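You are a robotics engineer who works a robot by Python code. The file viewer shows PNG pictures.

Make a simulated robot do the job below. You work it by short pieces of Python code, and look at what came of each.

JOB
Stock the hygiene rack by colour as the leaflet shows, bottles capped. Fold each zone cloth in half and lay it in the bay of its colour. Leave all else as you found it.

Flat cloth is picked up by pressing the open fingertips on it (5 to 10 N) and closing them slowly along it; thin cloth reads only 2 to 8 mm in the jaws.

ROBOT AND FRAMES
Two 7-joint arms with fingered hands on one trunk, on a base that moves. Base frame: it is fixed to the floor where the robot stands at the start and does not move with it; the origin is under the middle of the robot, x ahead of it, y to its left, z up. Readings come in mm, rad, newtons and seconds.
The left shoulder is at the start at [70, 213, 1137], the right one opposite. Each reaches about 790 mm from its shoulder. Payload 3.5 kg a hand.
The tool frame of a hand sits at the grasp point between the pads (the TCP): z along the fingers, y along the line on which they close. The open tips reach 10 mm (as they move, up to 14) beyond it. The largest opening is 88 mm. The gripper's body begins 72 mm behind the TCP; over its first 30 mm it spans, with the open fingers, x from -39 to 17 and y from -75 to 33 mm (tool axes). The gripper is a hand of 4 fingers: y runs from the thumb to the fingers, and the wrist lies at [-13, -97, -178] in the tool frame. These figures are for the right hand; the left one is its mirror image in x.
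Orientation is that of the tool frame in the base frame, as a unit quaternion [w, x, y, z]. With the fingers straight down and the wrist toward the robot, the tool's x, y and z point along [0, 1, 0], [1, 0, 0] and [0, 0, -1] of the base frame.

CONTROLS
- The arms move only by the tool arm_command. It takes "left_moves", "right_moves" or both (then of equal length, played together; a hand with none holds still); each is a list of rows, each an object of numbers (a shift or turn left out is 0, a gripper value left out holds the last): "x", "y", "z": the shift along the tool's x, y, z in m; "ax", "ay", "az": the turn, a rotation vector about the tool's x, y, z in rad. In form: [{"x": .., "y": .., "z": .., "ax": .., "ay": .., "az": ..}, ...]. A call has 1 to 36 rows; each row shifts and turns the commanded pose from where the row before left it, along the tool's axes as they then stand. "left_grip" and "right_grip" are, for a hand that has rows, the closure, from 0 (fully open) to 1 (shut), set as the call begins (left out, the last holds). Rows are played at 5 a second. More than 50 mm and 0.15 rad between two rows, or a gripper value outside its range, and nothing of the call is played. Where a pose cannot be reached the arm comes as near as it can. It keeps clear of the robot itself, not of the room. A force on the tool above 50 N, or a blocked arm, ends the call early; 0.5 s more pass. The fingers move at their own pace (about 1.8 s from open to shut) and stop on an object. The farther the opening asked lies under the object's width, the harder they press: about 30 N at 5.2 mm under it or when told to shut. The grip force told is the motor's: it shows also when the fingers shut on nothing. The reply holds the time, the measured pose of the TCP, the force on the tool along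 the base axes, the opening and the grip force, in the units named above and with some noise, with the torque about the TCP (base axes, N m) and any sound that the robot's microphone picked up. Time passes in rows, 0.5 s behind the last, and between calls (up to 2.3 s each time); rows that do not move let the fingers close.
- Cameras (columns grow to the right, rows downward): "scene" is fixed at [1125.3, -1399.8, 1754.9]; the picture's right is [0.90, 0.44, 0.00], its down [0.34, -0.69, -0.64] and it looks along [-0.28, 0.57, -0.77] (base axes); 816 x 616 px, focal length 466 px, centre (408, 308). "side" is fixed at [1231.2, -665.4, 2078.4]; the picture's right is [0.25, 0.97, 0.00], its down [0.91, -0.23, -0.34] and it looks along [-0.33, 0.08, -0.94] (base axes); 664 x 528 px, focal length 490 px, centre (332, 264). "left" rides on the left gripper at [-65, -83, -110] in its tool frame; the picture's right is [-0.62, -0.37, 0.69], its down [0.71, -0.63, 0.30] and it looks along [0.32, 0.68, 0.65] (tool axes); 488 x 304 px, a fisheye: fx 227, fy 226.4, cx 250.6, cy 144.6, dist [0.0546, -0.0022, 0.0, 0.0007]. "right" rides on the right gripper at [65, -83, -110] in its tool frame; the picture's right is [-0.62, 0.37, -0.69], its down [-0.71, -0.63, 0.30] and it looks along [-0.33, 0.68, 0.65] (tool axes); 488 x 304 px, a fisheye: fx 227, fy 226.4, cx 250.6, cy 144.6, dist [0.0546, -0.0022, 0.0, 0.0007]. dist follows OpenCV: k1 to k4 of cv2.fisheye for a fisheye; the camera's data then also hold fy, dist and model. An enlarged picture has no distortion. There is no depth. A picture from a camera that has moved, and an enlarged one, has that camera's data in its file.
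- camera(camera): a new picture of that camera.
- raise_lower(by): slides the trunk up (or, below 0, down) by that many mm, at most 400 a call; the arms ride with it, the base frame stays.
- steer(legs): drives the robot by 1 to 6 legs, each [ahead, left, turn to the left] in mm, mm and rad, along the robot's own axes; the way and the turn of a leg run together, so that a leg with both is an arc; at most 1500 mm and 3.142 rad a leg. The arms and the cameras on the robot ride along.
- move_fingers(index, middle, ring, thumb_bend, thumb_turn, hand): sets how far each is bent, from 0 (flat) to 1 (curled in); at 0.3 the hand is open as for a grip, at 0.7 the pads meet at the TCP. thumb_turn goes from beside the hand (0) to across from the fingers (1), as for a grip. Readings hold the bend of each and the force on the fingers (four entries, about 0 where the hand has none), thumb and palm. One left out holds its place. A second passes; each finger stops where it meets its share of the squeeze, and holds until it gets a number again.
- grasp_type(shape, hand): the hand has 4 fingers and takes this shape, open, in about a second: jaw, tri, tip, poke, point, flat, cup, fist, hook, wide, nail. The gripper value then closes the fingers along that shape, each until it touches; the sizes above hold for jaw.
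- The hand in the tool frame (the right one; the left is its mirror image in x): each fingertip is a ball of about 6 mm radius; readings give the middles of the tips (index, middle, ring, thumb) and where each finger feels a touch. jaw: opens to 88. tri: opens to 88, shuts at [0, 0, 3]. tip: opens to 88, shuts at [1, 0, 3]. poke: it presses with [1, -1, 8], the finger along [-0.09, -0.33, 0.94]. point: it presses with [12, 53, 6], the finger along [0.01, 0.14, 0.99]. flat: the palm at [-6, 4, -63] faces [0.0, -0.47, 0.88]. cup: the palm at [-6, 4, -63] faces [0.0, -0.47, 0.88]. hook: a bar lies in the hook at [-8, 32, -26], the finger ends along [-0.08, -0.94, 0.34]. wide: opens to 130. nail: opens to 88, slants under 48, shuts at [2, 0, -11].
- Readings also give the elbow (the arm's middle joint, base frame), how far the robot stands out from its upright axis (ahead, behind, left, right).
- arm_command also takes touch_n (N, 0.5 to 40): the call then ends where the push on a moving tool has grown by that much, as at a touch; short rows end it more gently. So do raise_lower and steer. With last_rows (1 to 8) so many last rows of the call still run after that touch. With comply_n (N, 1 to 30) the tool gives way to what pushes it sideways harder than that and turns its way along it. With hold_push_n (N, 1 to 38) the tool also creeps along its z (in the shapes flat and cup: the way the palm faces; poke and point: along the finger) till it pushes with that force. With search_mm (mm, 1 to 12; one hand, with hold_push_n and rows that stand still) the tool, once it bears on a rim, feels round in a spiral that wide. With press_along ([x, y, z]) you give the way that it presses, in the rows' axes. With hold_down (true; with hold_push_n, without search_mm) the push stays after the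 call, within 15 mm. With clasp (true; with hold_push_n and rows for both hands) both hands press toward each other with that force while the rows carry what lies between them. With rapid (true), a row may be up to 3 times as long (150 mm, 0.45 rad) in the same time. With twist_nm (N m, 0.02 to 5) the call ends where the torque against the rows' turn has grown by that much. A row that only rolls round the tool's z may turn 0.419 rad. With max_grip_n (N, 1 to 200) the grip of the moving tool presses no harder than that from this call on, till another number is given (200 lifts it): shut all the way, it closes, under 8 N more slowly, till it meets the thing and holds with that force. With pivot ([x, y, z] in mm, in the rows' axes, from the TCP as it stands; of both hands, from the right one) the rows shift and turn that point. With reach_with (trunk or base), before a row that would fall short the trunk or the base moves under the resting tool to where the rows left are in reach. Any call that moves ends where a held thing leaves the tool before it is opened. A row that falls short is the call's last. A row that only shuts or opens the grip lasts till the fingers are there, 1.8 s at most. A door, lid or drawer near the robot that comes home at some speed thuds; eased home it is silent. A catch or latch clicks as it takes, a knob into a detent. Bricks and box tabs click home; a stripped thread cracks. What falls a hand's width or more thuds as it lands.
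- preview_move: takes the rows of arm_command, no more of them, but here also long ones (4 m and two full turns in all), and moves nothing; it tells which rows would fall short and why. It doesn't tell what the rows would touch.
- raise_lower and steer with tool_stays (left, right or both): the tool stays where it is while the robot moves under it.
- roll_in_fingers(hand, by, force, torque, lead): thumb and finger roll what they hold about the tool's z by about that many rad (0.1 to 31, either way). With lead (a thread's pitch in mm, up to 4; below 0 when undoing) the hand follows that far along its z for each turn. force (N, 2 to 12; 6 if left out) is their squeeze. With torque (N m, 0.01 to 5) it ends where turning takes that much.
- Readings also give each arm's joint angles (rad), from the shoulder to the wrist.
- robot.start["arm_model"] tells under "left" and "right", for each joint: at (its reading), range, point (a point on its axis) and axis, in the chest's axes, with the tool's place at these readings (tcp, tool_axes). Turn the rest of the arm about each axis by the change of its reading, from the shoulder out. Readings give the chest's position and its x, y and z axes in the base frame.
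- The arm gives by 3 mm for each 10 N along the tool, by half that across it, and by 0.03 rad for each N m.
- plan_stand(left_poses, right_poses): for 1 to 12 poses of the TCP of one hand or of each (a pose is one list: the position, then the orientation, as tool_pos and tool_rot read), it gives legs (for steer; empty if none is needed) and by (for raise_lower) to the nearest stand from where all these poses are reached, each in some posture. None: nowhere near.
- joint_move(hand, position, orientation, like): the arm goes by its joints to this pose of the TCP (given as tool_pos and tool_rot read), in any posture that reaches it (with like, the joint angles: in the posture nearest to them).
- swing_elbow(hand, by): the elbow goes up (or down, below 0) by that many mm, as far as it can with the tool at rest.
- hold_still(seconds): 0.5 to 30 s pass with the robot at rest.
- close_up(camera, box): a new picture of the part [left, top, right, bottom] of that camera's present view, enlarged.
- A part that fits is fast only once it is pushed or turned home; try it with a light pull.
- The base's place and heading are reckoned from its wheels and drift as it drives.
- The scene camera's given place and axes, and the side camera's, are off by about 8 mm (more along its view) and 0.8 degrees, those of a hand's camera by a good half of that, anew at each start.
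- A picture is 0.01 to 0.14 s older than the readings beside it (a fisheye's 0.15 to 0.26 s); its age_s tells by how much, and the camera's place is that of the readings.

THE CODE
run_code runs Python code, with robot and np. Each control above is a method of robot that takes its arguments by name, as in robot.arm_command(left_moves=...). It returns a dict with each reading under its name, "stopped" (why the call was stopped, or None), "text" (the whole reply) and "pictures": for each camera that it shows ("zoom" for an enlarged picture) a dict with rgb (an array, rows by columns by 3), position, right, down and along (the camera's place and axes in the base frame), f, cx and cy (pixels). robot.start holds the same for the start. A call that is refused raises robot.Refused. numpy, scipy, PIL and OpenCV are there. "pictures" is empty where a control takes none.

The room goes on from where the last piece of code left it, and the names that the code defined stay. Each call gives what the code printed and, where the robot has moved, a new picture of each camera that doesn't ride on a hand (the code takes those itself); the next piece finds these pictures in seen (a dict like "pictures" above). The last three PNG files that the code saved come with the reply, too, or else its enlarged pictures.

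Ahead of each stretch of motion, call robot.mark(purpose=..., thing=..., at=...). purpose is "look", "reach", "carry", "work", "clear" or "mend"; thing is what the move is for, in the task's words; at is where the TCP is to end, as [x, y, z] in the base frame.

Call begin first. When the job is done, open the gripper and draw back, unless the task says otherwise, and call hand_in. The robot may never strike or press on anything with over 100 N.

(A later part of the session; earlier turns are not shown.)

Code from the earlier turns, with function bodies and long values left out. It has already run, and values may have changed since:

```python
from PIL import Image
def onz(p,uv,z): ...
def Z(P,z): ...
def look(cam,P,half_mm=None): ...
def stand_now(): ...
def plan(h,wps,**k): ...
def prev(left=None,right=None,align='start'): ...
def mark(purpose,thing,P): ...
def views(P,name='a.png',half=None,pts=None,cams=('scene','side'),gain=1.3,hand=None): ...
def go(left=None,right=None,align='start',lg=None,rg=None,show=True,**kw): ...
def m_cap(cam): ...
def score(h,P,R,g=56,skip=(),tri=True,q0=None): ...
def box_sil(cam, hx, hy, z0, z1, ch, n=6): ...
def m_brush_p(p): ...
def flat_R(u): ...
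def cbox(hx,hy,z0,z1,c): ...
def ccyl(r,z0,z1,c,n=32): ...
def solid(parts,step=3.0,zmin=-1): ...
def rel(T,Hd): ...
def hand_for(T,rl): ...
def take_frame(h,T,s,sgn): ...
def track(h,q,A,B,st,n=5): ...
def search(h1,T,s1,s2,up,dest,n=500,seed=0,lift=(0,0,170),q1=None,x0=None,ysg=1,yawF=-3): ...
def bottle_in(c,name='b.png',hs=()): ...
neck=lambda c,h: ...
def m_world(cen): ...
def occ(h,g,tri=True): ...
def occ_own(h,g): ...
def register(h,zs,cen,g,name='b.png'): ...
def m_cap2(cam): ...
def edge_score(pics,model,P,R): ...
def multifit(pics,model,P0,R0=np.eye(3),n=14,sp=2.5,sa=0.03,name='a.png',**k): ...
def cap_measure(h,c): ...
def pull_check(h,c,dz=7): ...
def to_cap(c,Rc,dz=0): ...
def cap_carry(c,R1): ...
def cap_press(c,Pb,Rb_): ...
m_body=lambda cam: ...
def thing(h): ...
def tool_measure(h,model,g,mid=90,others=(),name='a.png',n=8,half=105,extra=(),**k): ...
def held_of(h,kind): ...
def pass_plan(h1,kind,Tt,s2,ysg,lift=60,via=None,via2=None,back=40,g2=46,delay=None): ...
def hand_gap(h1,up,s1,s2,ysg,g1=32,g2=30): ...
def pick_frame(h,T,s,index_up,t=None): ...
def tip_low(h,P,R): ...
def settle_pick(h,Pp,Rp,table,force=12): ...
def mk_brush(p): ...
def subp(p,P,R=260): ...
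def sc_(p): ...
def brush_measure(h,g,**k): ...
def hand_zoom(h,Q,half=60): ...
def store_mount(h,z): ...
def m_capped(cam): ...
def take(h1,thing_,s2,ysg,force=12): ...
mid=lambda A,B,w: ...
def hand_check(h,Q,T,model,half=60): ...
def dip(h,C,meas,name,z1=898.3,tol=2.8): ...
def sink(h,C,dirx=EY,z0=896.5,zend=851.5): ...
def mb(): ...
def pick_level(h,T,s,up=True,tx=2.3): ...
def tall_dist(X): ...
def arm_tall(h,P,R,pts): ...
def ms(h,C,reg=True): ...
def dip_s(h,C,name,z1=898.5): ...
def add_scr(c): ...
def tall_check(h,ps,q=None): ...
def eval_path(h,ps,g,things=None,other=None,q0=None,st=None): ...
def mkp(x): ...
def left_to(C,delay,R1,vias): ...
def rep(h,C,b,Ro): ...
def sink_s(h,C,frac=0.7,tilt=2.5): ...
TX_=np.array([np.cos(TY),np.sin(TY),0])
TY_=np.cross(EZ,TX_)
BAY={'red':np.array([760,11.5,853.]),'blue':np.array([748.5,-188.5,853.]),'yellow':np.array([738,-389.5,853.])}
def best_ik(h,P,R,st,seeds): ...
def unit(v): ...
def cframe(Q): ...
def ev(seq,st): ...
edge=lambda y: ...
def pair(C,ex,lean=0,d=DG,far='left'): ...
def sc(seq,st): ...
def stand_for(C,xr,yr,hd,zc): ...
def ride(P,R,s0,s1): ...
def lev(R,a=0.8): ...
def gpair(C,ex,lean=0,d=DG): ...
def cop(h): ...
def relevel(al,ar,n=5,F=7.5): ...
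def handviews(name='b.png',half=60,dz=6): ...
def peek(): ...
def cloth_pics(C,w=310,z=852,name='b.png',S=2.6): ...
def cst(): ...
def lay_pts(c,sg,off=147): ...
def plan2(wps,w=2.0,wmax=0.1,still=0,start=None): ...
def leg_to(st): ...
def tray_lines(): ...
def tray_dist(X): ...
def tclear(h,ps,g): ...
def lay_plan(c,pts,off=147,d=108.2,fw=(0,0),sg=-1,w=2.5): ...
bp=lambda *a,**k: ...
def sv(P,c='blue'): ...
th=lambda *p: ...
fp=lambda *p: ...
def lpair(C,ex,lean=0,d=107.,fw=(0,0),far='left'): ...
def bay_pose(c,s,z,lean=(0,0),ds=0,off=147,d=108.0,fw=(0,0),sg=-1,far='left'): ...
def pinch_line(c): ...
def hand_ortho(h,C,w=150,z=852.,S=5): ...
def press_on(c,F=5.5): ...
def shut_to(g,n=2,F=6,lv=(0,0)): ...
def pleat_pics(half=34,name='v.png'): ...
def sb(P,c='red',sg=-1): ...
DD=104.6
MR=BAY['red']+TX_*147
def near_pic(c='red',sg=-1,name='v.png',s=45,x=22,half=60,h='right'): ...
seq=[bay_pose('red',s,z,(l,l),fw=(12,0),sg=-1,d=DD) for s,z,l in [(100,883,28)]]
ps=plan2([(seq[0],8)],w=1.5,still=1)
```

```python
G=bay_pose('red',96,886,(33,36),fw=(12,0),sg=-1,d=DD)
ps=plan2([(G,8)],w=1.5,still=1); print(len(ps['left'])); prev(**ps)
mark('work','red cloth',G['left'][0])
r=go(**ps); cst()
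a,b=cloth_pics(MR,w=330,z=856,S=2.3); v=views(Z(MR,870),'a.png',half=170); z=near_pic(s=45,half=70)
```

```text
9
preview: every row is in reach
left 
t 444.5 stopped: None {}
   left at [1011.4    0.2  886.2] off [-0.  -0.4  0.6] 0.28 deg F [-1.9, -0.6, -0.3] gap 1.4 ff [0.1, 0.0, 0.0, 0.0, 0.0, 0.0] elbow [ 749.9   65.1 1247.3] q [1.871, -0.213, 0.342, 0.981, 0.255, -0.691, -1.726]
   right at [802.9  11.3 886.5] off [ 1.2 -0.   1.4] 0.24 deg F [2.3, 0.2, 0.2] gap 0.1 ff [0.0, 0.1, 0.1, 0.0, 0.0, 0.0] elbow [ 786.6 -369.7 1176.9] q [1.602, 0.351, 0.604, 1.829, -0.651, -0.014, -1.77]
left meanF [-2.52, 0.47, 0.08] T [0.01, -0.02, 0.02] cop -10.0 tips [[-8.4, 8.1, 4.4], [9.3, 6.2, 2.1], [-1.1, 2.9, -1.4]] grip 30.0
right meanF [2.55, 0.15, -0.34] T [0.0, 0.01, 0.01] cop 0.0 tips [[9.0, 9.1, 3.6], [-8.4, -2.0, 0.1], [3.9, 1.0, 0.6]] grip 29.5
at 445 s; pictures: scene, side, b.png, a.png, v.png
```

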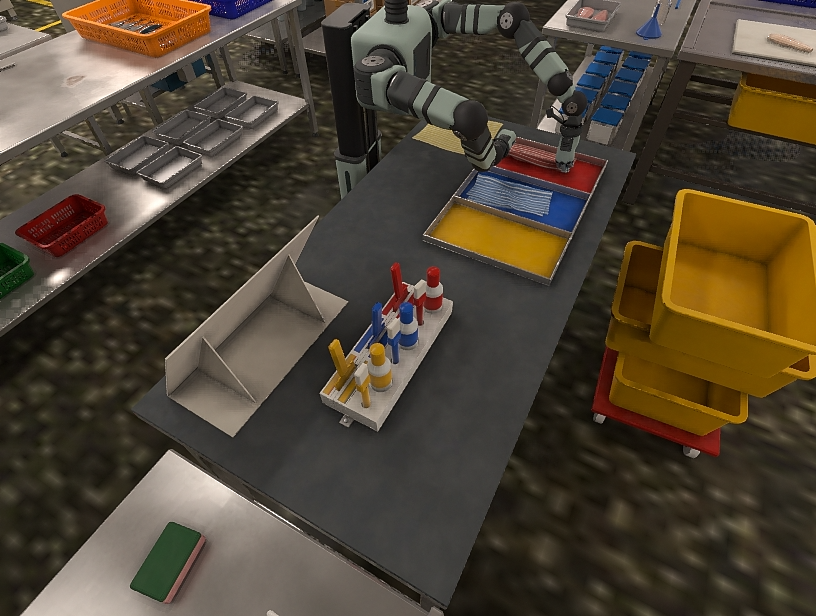

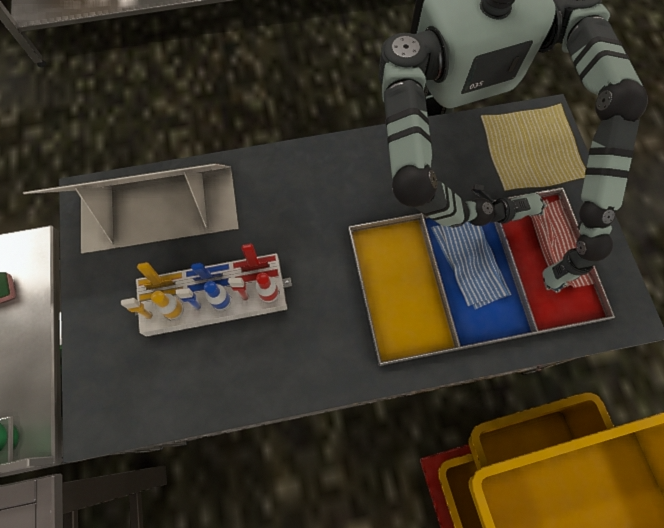

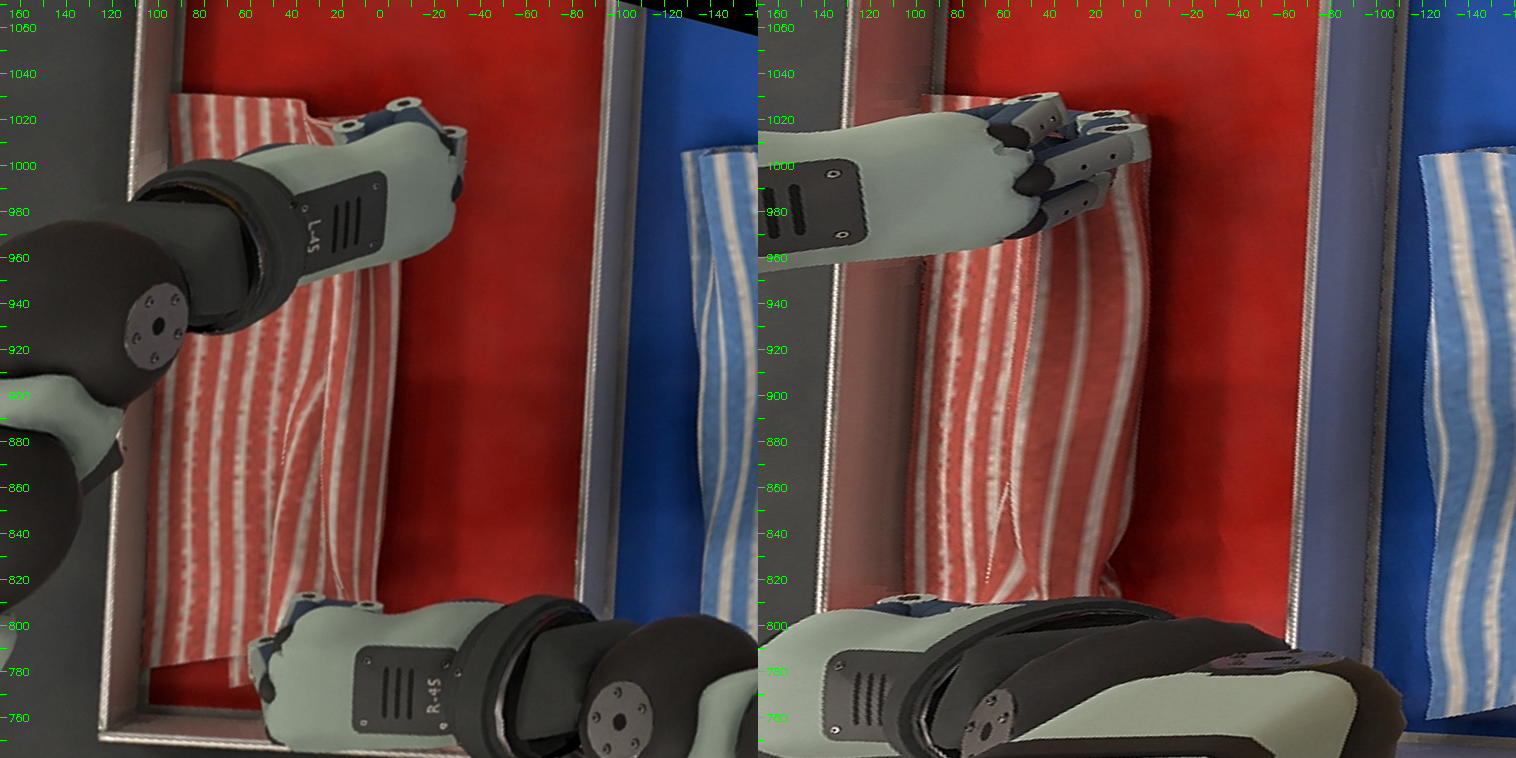

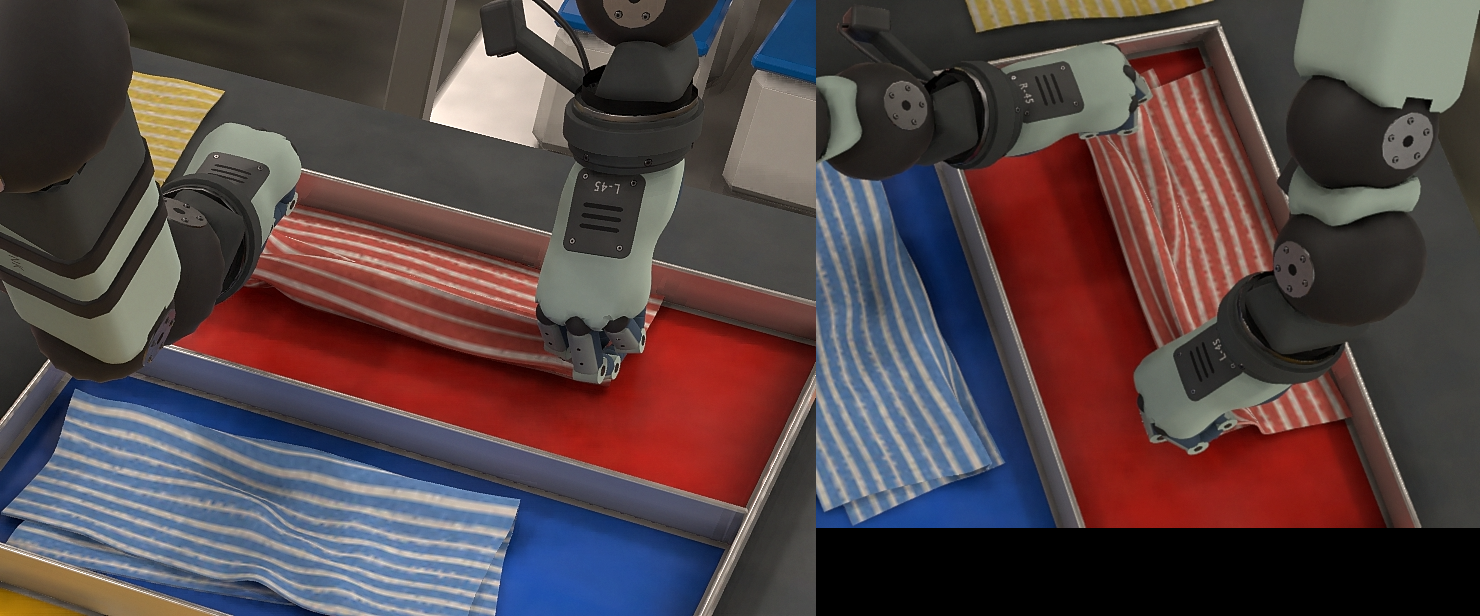

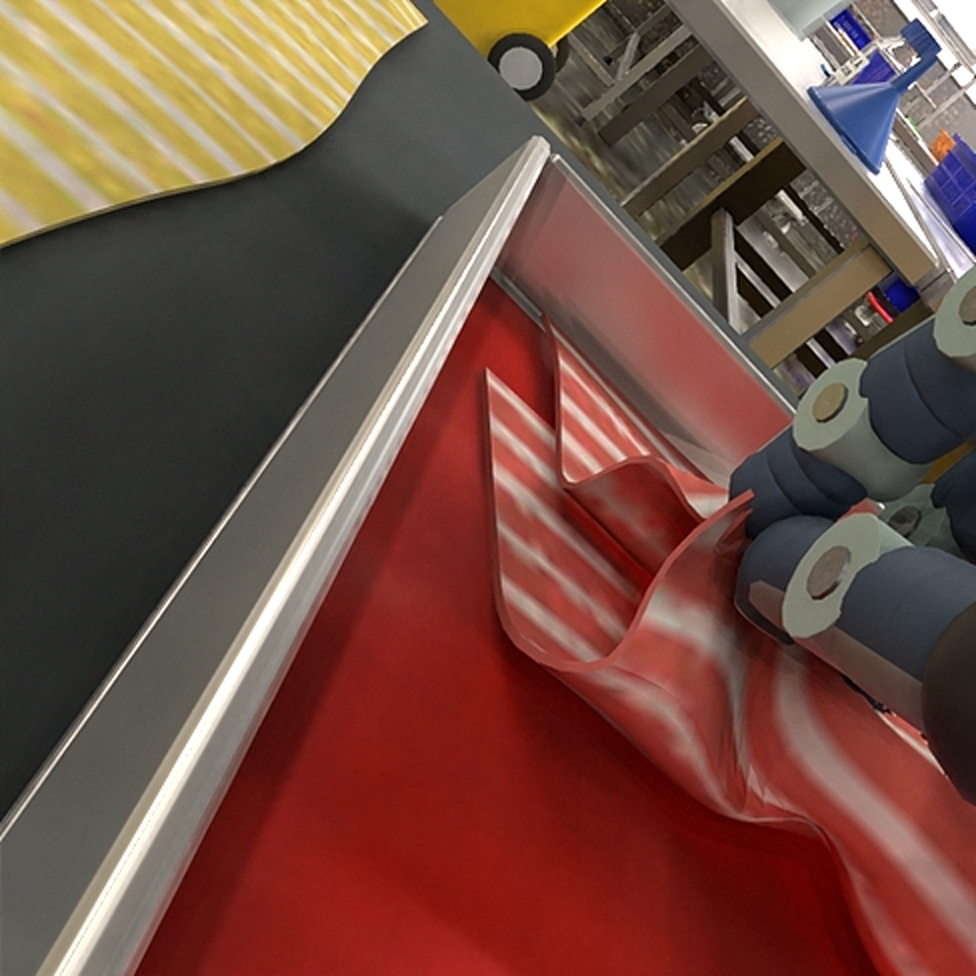

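```python
G=bay_pose('red',74,886,(36,37),fw=(12,0),sg=-1,d=DD)
ps=plan2([(G,6)],w=1.5,still=1); print(len(ps['left'])); prev(**ps)
mark('work','red cloth',G['left'][0])
r=go(**ps); cst()
a,b=cloth_pics(MR,w=330,z=856,S=2.3); v=views(Z(MR,870),'a.png',half=170); z=near_pic(s=35,half=60)
```

```text
7
preview: every row is in reach
left 
t 446.0 stopped: None {}
   left at [1012.7   22.   885.6] off [ 0.5 -0.8 -1. ] 0.24 deg F [-2.1, -0.2, -0.2] gap 1.4 ff [0.0, 0.0, 0.0, 0.1, 0.0, 0.1] elbow [ 749.1   69.2 1253.2] q [1.878, -0.213, 0.295, 0.995, 0.264, -0.693, -1.745]
   right at [803.5  33.1 885.7] off [-0.4 -0.3 -0.8] 0.21 deg F [2.1, 0.8, -0.1] gap 0.1 ff [0.0, 0.0, 0.0, 0.0, 0.1, 0.0] elbow [ 786.8 -354.7 1169.7] q [1.574, 0.297, 0.635, 1.782, -0.648, 0.009, -1.747]
left meanF [-2.52, 0.47, 0.08] T [-0.01, 0.02, 0.03] cop 10.0 tips [[-8.4, 8.1, 4.4], [9.3, 6.2, 2.1], [-1.1, 2.9, -1.4]] grip 29.9
right meanF [2.55, 0.15, -0.34] T [-0.03, -0.01, 0.0] cop -30.0 tips [[9.0, 9.1, 3.6], [-8.4, -2.0, 0.1], [3.9, 1.0, 0.6]] grip 30.0
at 446 s; pictures: scene, side, b.png, a.png, v.png
```

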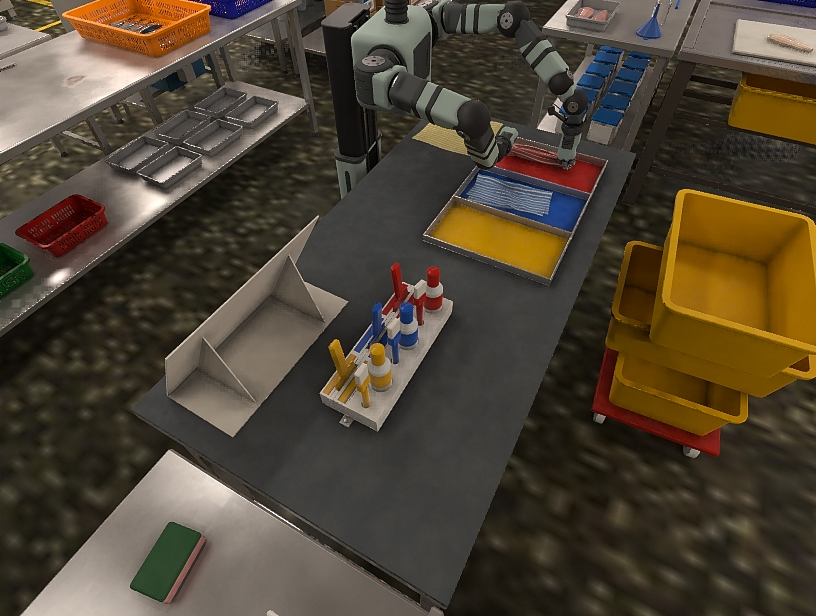

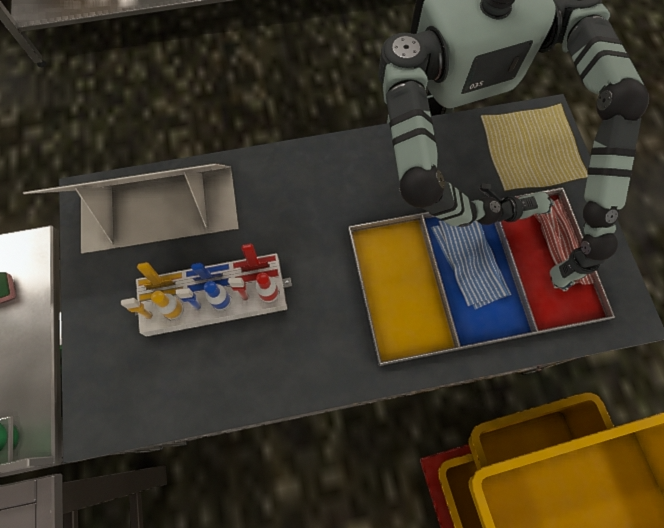

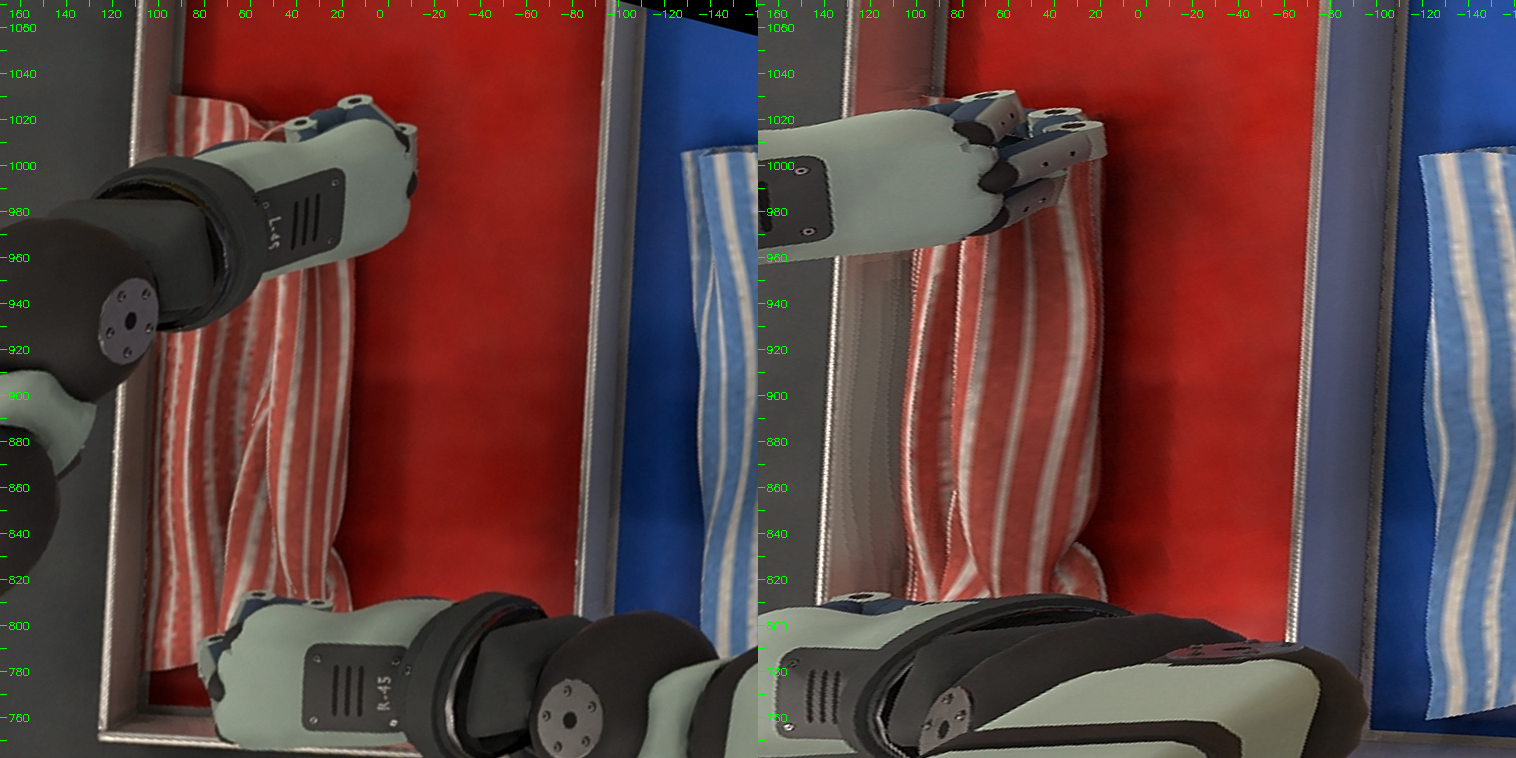

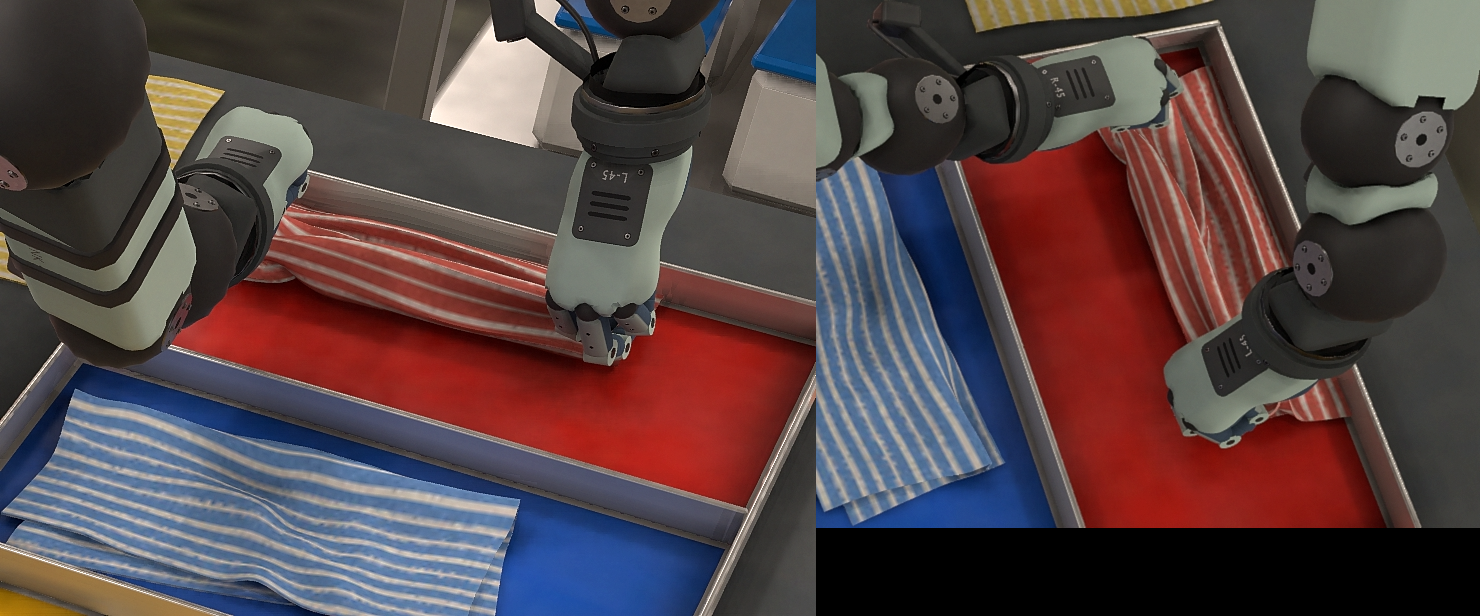

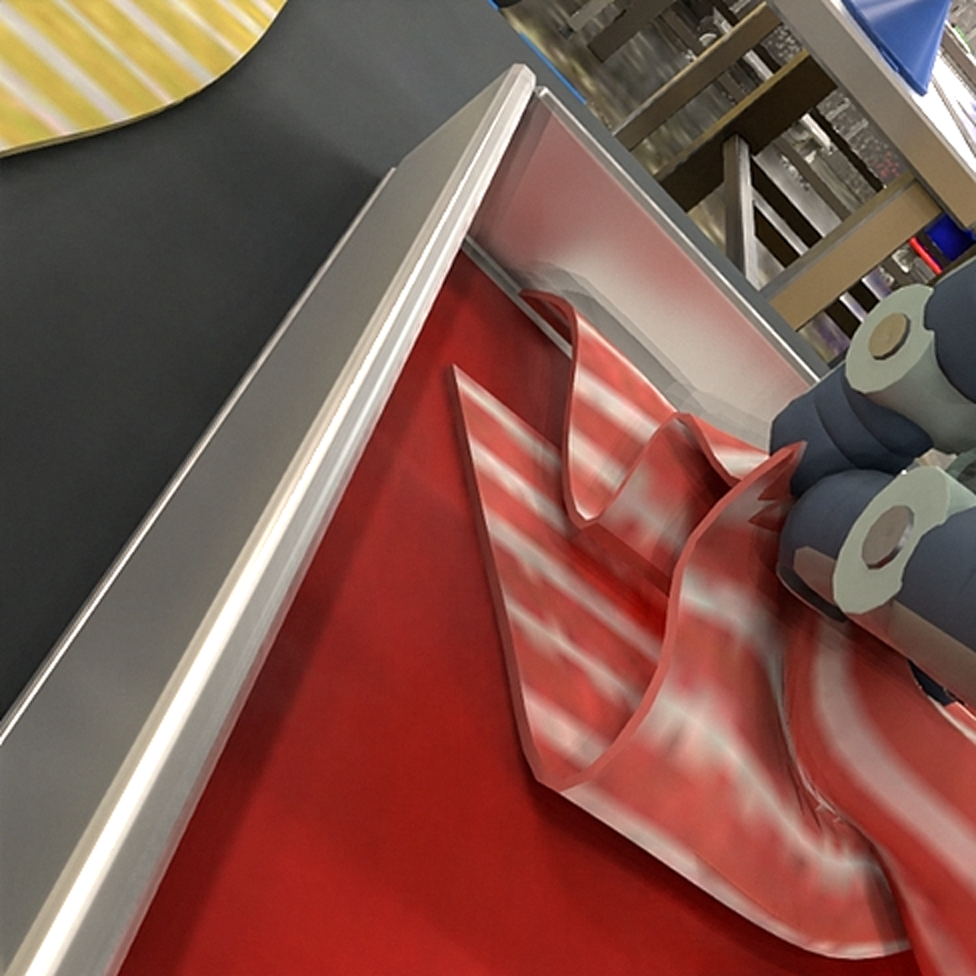

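```python
print('under near',sb(onz(z,(454/2,365/2),855.5)),'top',sb(onz(z,(523/2,292/2),856)),'kink',sb(onz(z,(535/2,775/2),855)))
zl=near_pic(name='a.png',h='left',x=262,s=45,half=60)
zs=look('side',Z(BAY['red']+TX_*262+TY_*50,860),55); Image.fromarray(np.clip(zs['rgb']*1.4,0,255).astype(np.uint8)).save('b.png')
```

```text
under near [  9.2  29.5 855.5] top [ 14.6  -4.7 856. ] kink [ 31.   83.2 855. ]
at 446 s; pictures: a.png, b.png
```

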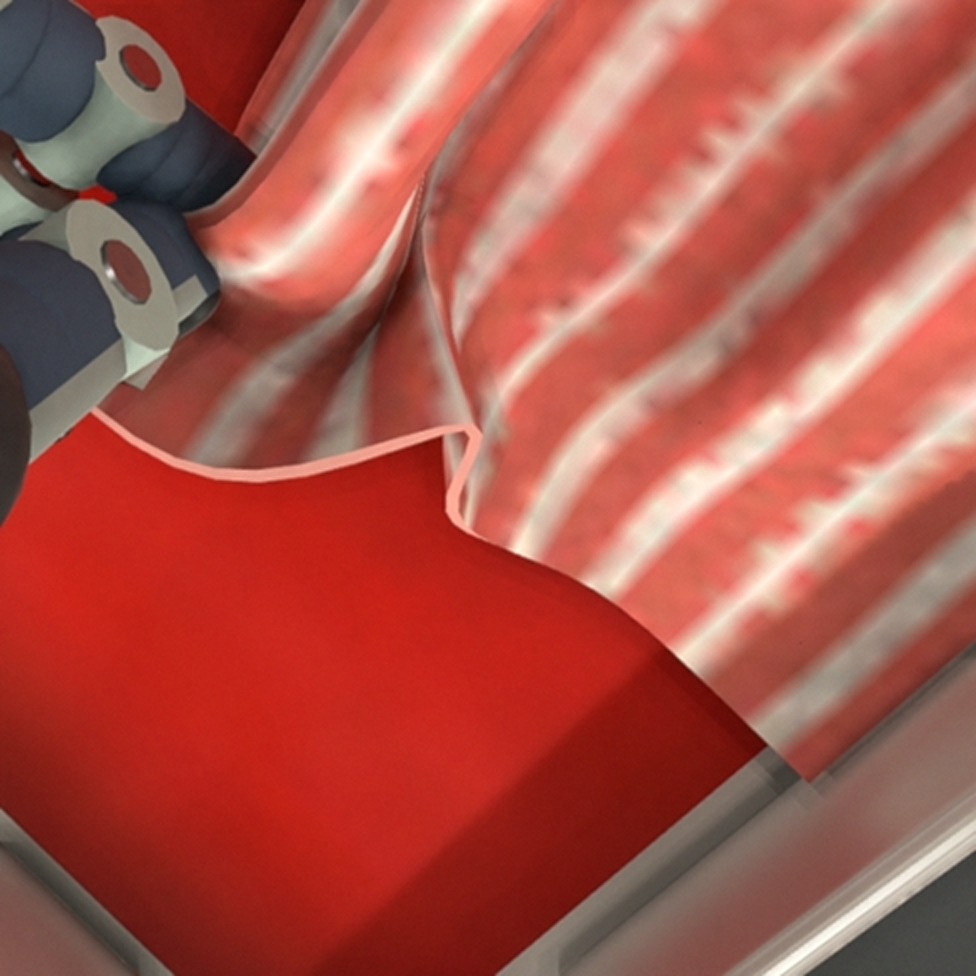

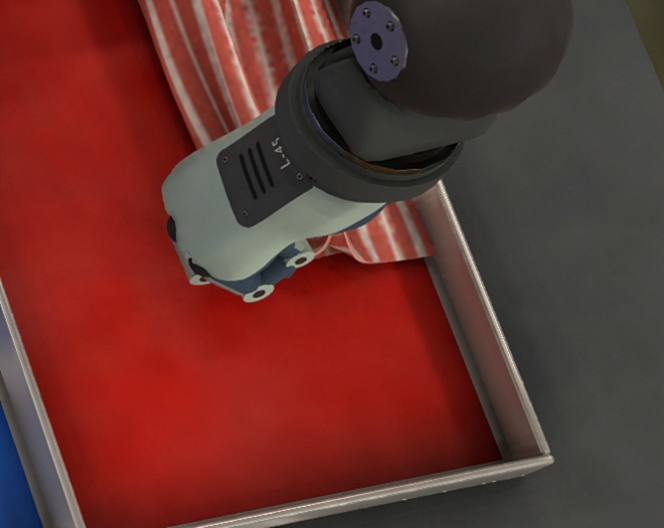

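```python
seq=[bay_pose('red',s,z,l,fw=(12,0),sg=-1,d=DD) for s,z,l in [(72,908,(35,35)),(50,914,(35,35))]]
ps=plan2([(seq[0],8),(seq[1],7)],w=1.5,still=1); print(len(ps['left'])); prev(**ps)
mark('work','red cloth',seq[-1]['left'][0])
r=go(**ps); cst()
v=views(Z(MR+TY_*40,875),'a.png',half=160); zl=near_pic(name='b.png',h='left',x=262,s=35,half=65); z=near_pic(s=30,half=60)
```

```text
9
preview: every row is in reach
left 
t 448.1 stopped: None {}
   left at [1013.6   46.3  914. ] off [-0.4  0.2 -0. ] 0.07 deg F [-2.5, 0.4, 0.3] gap 1.4 ff [0.1, 0.0, 0.0, 0.0, 0.0, 0.0] elbow [ 747.1   91.9 1275.3] q [1.955, -0.129, 0.351, 1.066, 0.316, -0.695, -1.829]
   right at [804.8  57.2 913.8] off [-0.1 -0.1 -0.6] 0.19 deg F [3.4, 0.0, -0.1] gap 0.1 ff [0.1, 0.0, 0.1, 0.0, 0.0, 0.1] elbow [ 789.9 -342.7 1191.5] q [1.655, 0.258, 0.703, 1.817, -0.543, 0.066, -1.662]
left meanF [-2.52, 0.47, 0.08] T [-0.03, 0.06, 0.05] cop 30.0 tips [[-8.4, 8.1, 4.4], [9.3, 6.2, 2.1], [-1.1, 2.9, -1.4]] grip 30.3
right meanF [2.55, 0.15, -0.34] T [-0.03, 0.0, 0.03] cop -30.0 tips [[9.0, 9.1, 3.6], [-8.4, -2.0, 0.1], [3.9, 1.0, 0.6]] grip 30.1
at 448 s; pictures: scene, side, a.png, b.png, v.png
```

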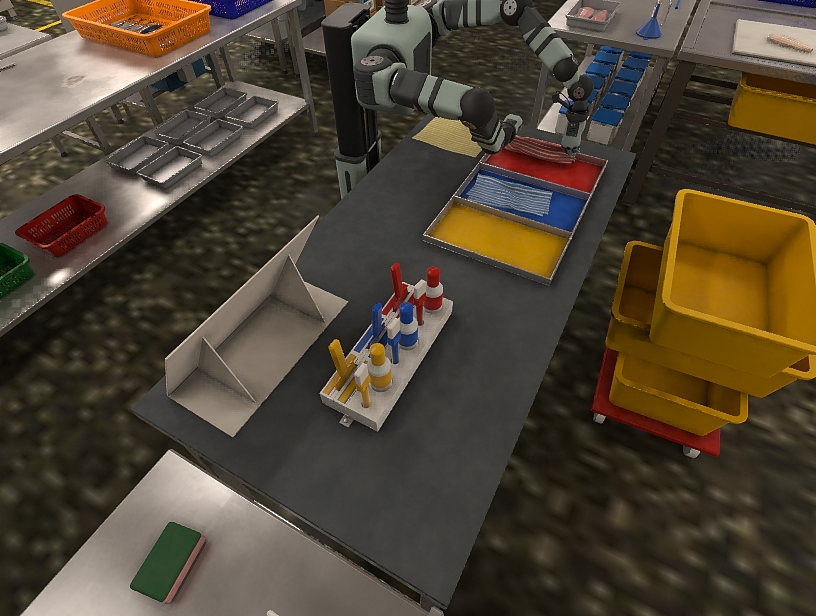

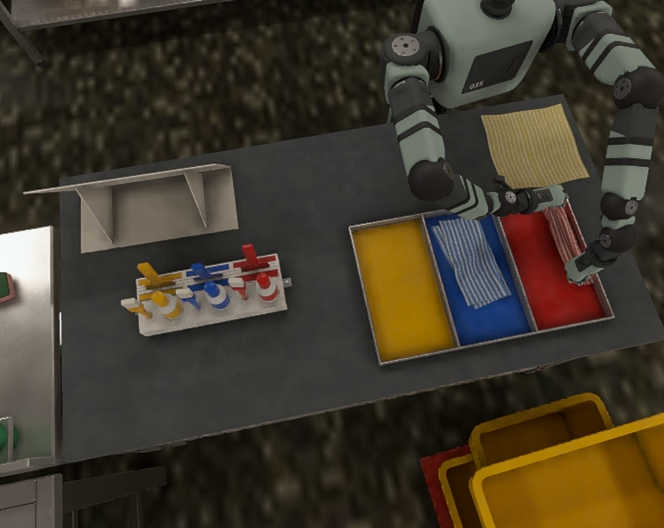

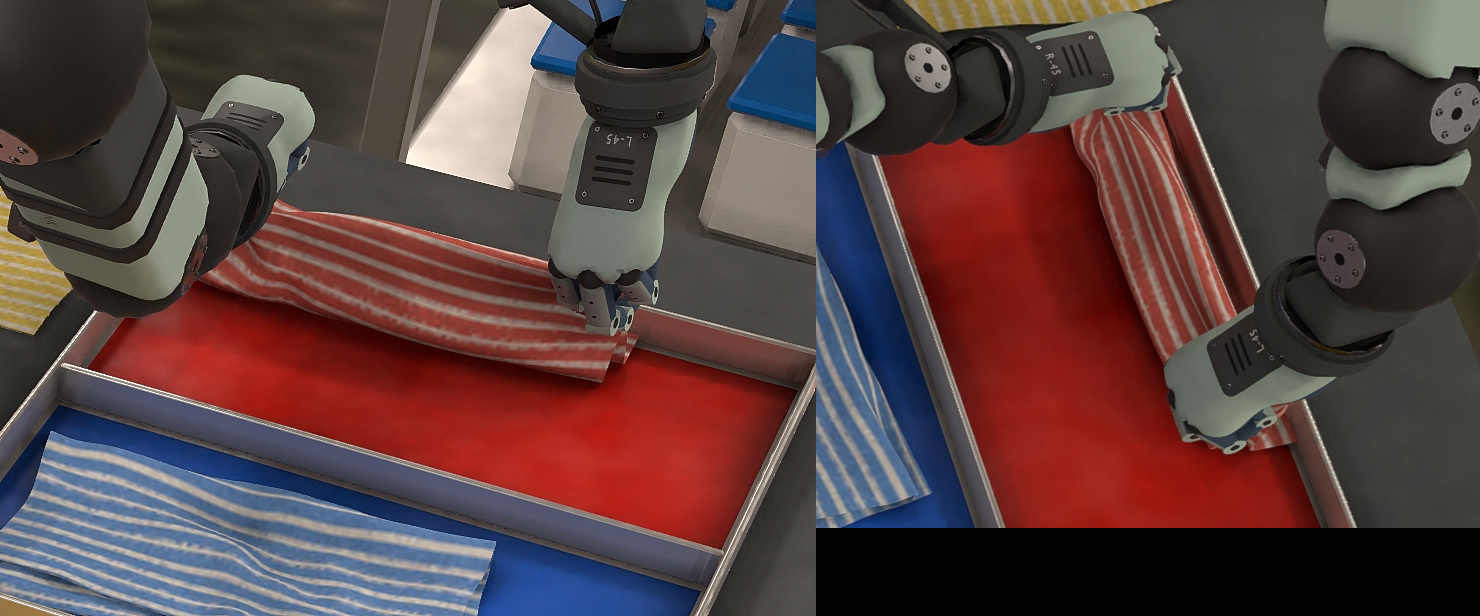

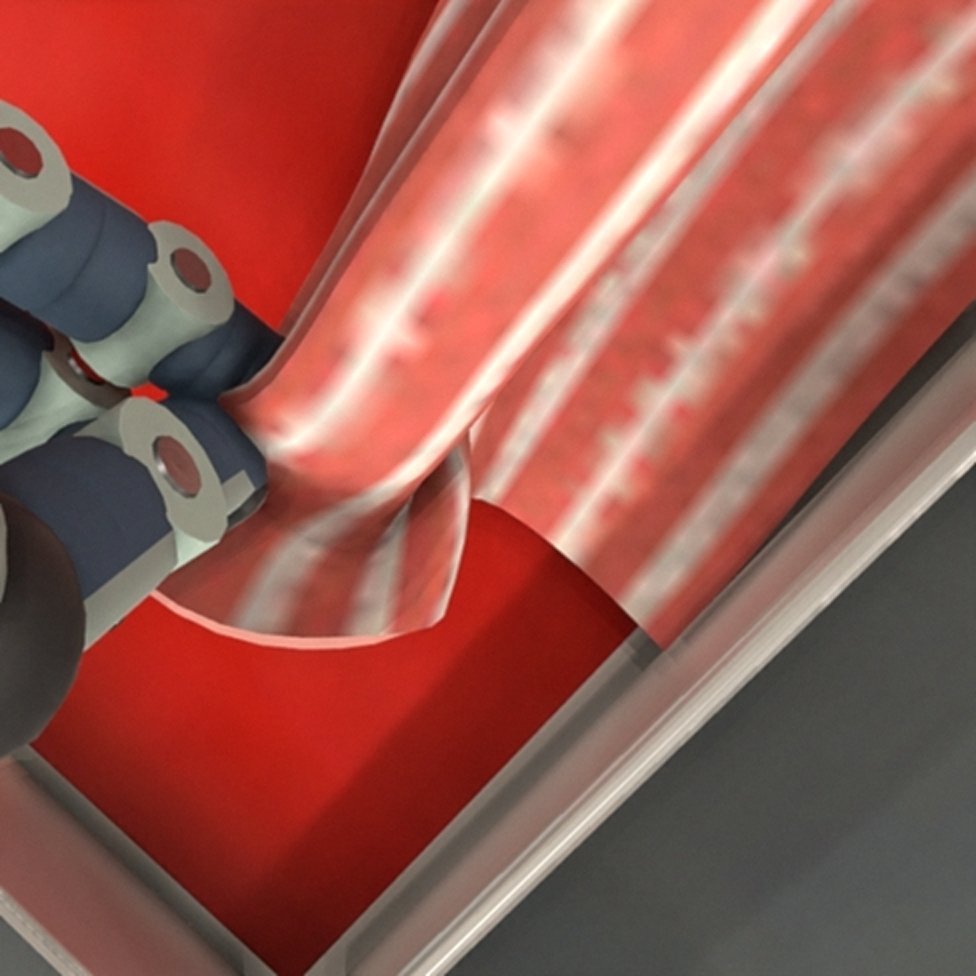

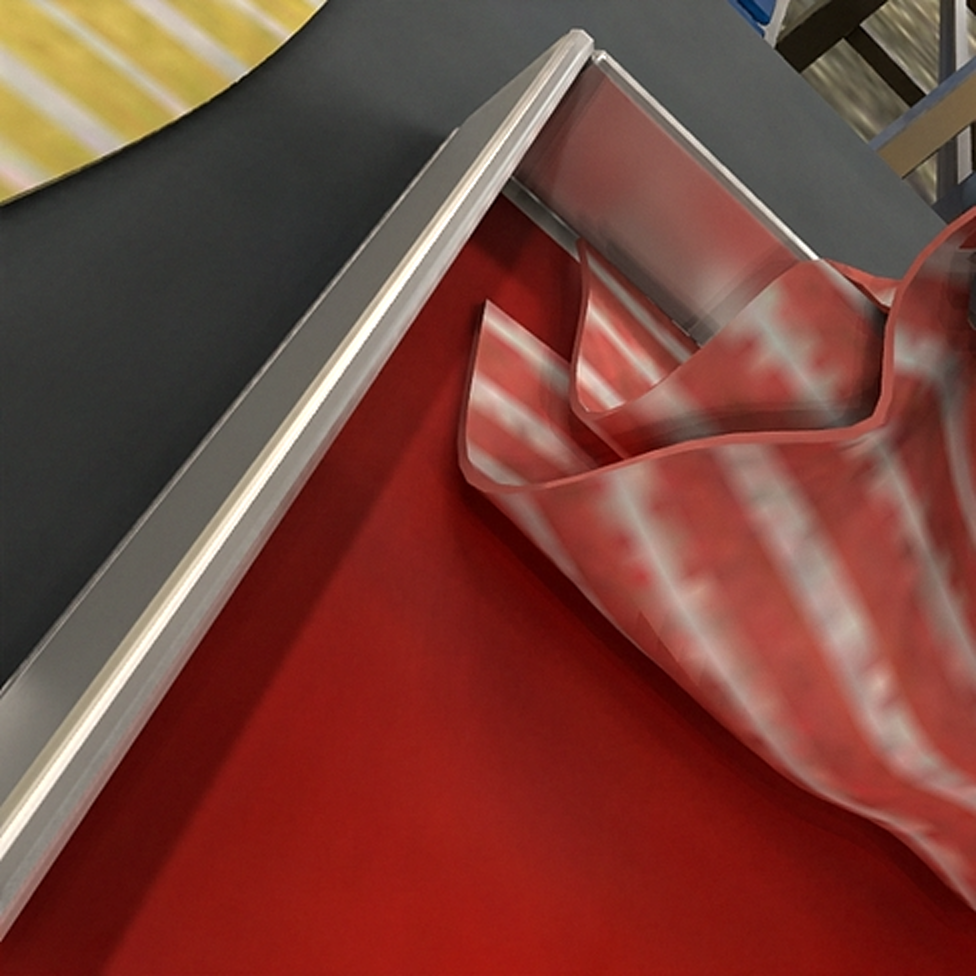

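```python
print('under near',sb(onz(z,(486/2,300/2),855.5)),'top',sb(onz(z,(579/2,240/2),856)),'kink',sb(onz(z,(464/2,475/2),855)),'top kink',sb(onz(z,(578/2,408/2),859)))
zs=look('scene',Z(BAY['red']+TX_*258+TY_*62,865),42); Image.fromarray(np.clip(zs['rgb']*1.5,0,255).astype(np.uint8)).save('b.png')
zd=look('side',Z(BAY['red']+TX_*258+TY_*62,865),42); Image.fromarray(np.clip(zd['rgb']*1.5,0,255).astype(np.uint8)).save('a.png')
```

```text
under near [  6.8  20.9 855.5] top [ 13.8  -3.6 856. ] kink [ 14.4  47.  855. ] top kink [ 21.8  30.7 859. ]
at 448 s; pictures: b.png, a.png
```

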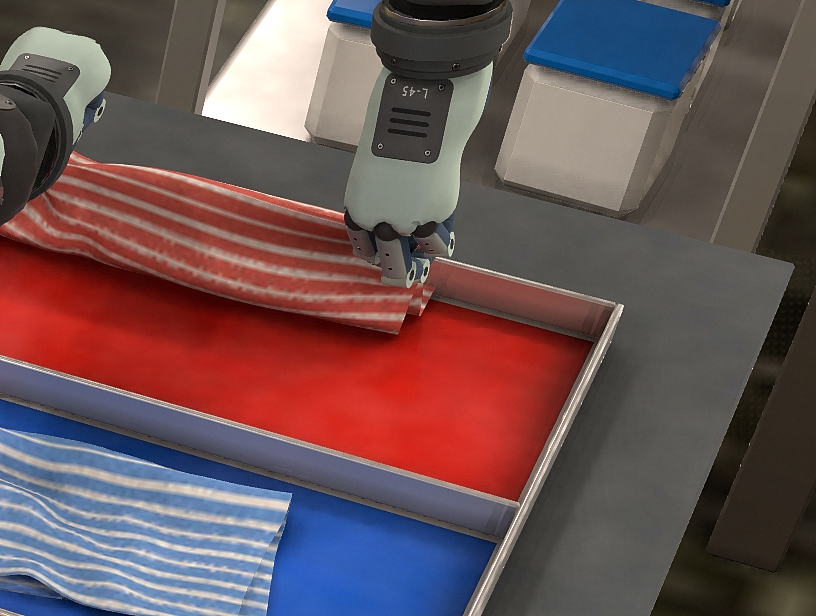

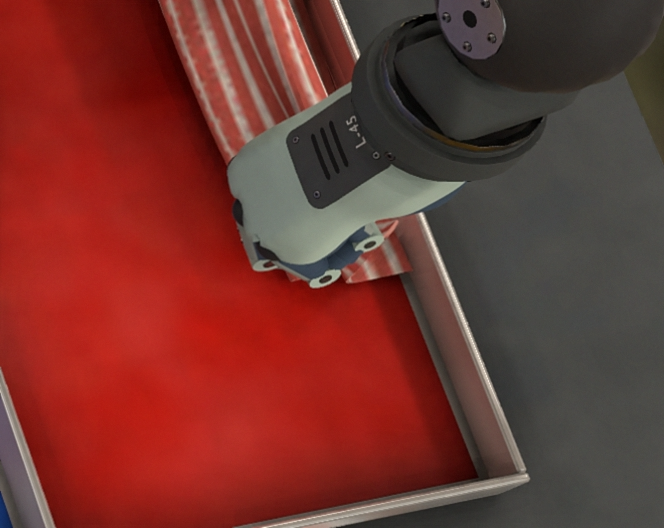

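```python
seq=[bay_pose('red',s,z,l,fw=(12,0),sg=-1,d=DD) for s,z,l in [(27,921,(35,35))]]
ps=plan2([(seq[0],6)],w=1.5,still=1); print(len(ps['left'])); prev(**ps)
for h in ps: print(h,eval_path(h,ps[h],0)['q2'],tclear(h,ps[h],2))
mark('work','red cloth',seq[-1]['left'][0])
r=go(**ps); cst()
v=views(Z(MR+TY_*60,880),'a.png',half=150); zl=near_pic(name='b.png',h='left',x=262,s=20,half=65); z=near_pic(s=20,half=55)
```

```text
7
preview: every row is in reach
left 
left -0.1333504715137056 (42.7, 902.2)
right 0.20254325356600936 (43.6, 902.7)
t 449.6 stopped: None {}
   left at [1014.7   69.3  920.7] off [-0.7  0.1 -0.8] 0.21 deg F [-3.1, -0.5, 0.2] gap 1.4 ff [0.0, 0.0, 0.1, 0.0, 0.1, 0.1] elbow [ 742.8  101.  1283.8] q [1.979, -0.086, 0.33, 1.094, 0.297, -0.698, -1.854]
   right at [805.8  80.1 920.8] off [-0.9 -0.1 -0.5] 0.22 deg F [3.0, -0.5, -0.3] gap 0.1 ff [0.0, 0.0, 0.0, 0.0, 0.1, 0.0] elbow [ 791.7 -323.4 1194.9] q [1.66, 0.199, 0.74, 1.778, -0.513, 0.089, -1.613]
left meanF [-2.52, 0.47, 0.08] T [-0.02, 0.03, -0.04] cop 20.0 tips [[-8.4, 8.1, 4.4], [9.3, 6.2, 2.1], [-1.1, 2.9, -1.4]] grip 29.5
right meanF [2.55, 0.15, -0.34] T [-0.01, -0.01, 0.0] cop -10.0 tips [[9.0, 9.1, 3.6], [-8.4, -2.0, 0.1], [3.9, 1.0, 0.6]] grip 30.2
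at 450 s; pictures: scene, side, a.png, b.png, v.png
```

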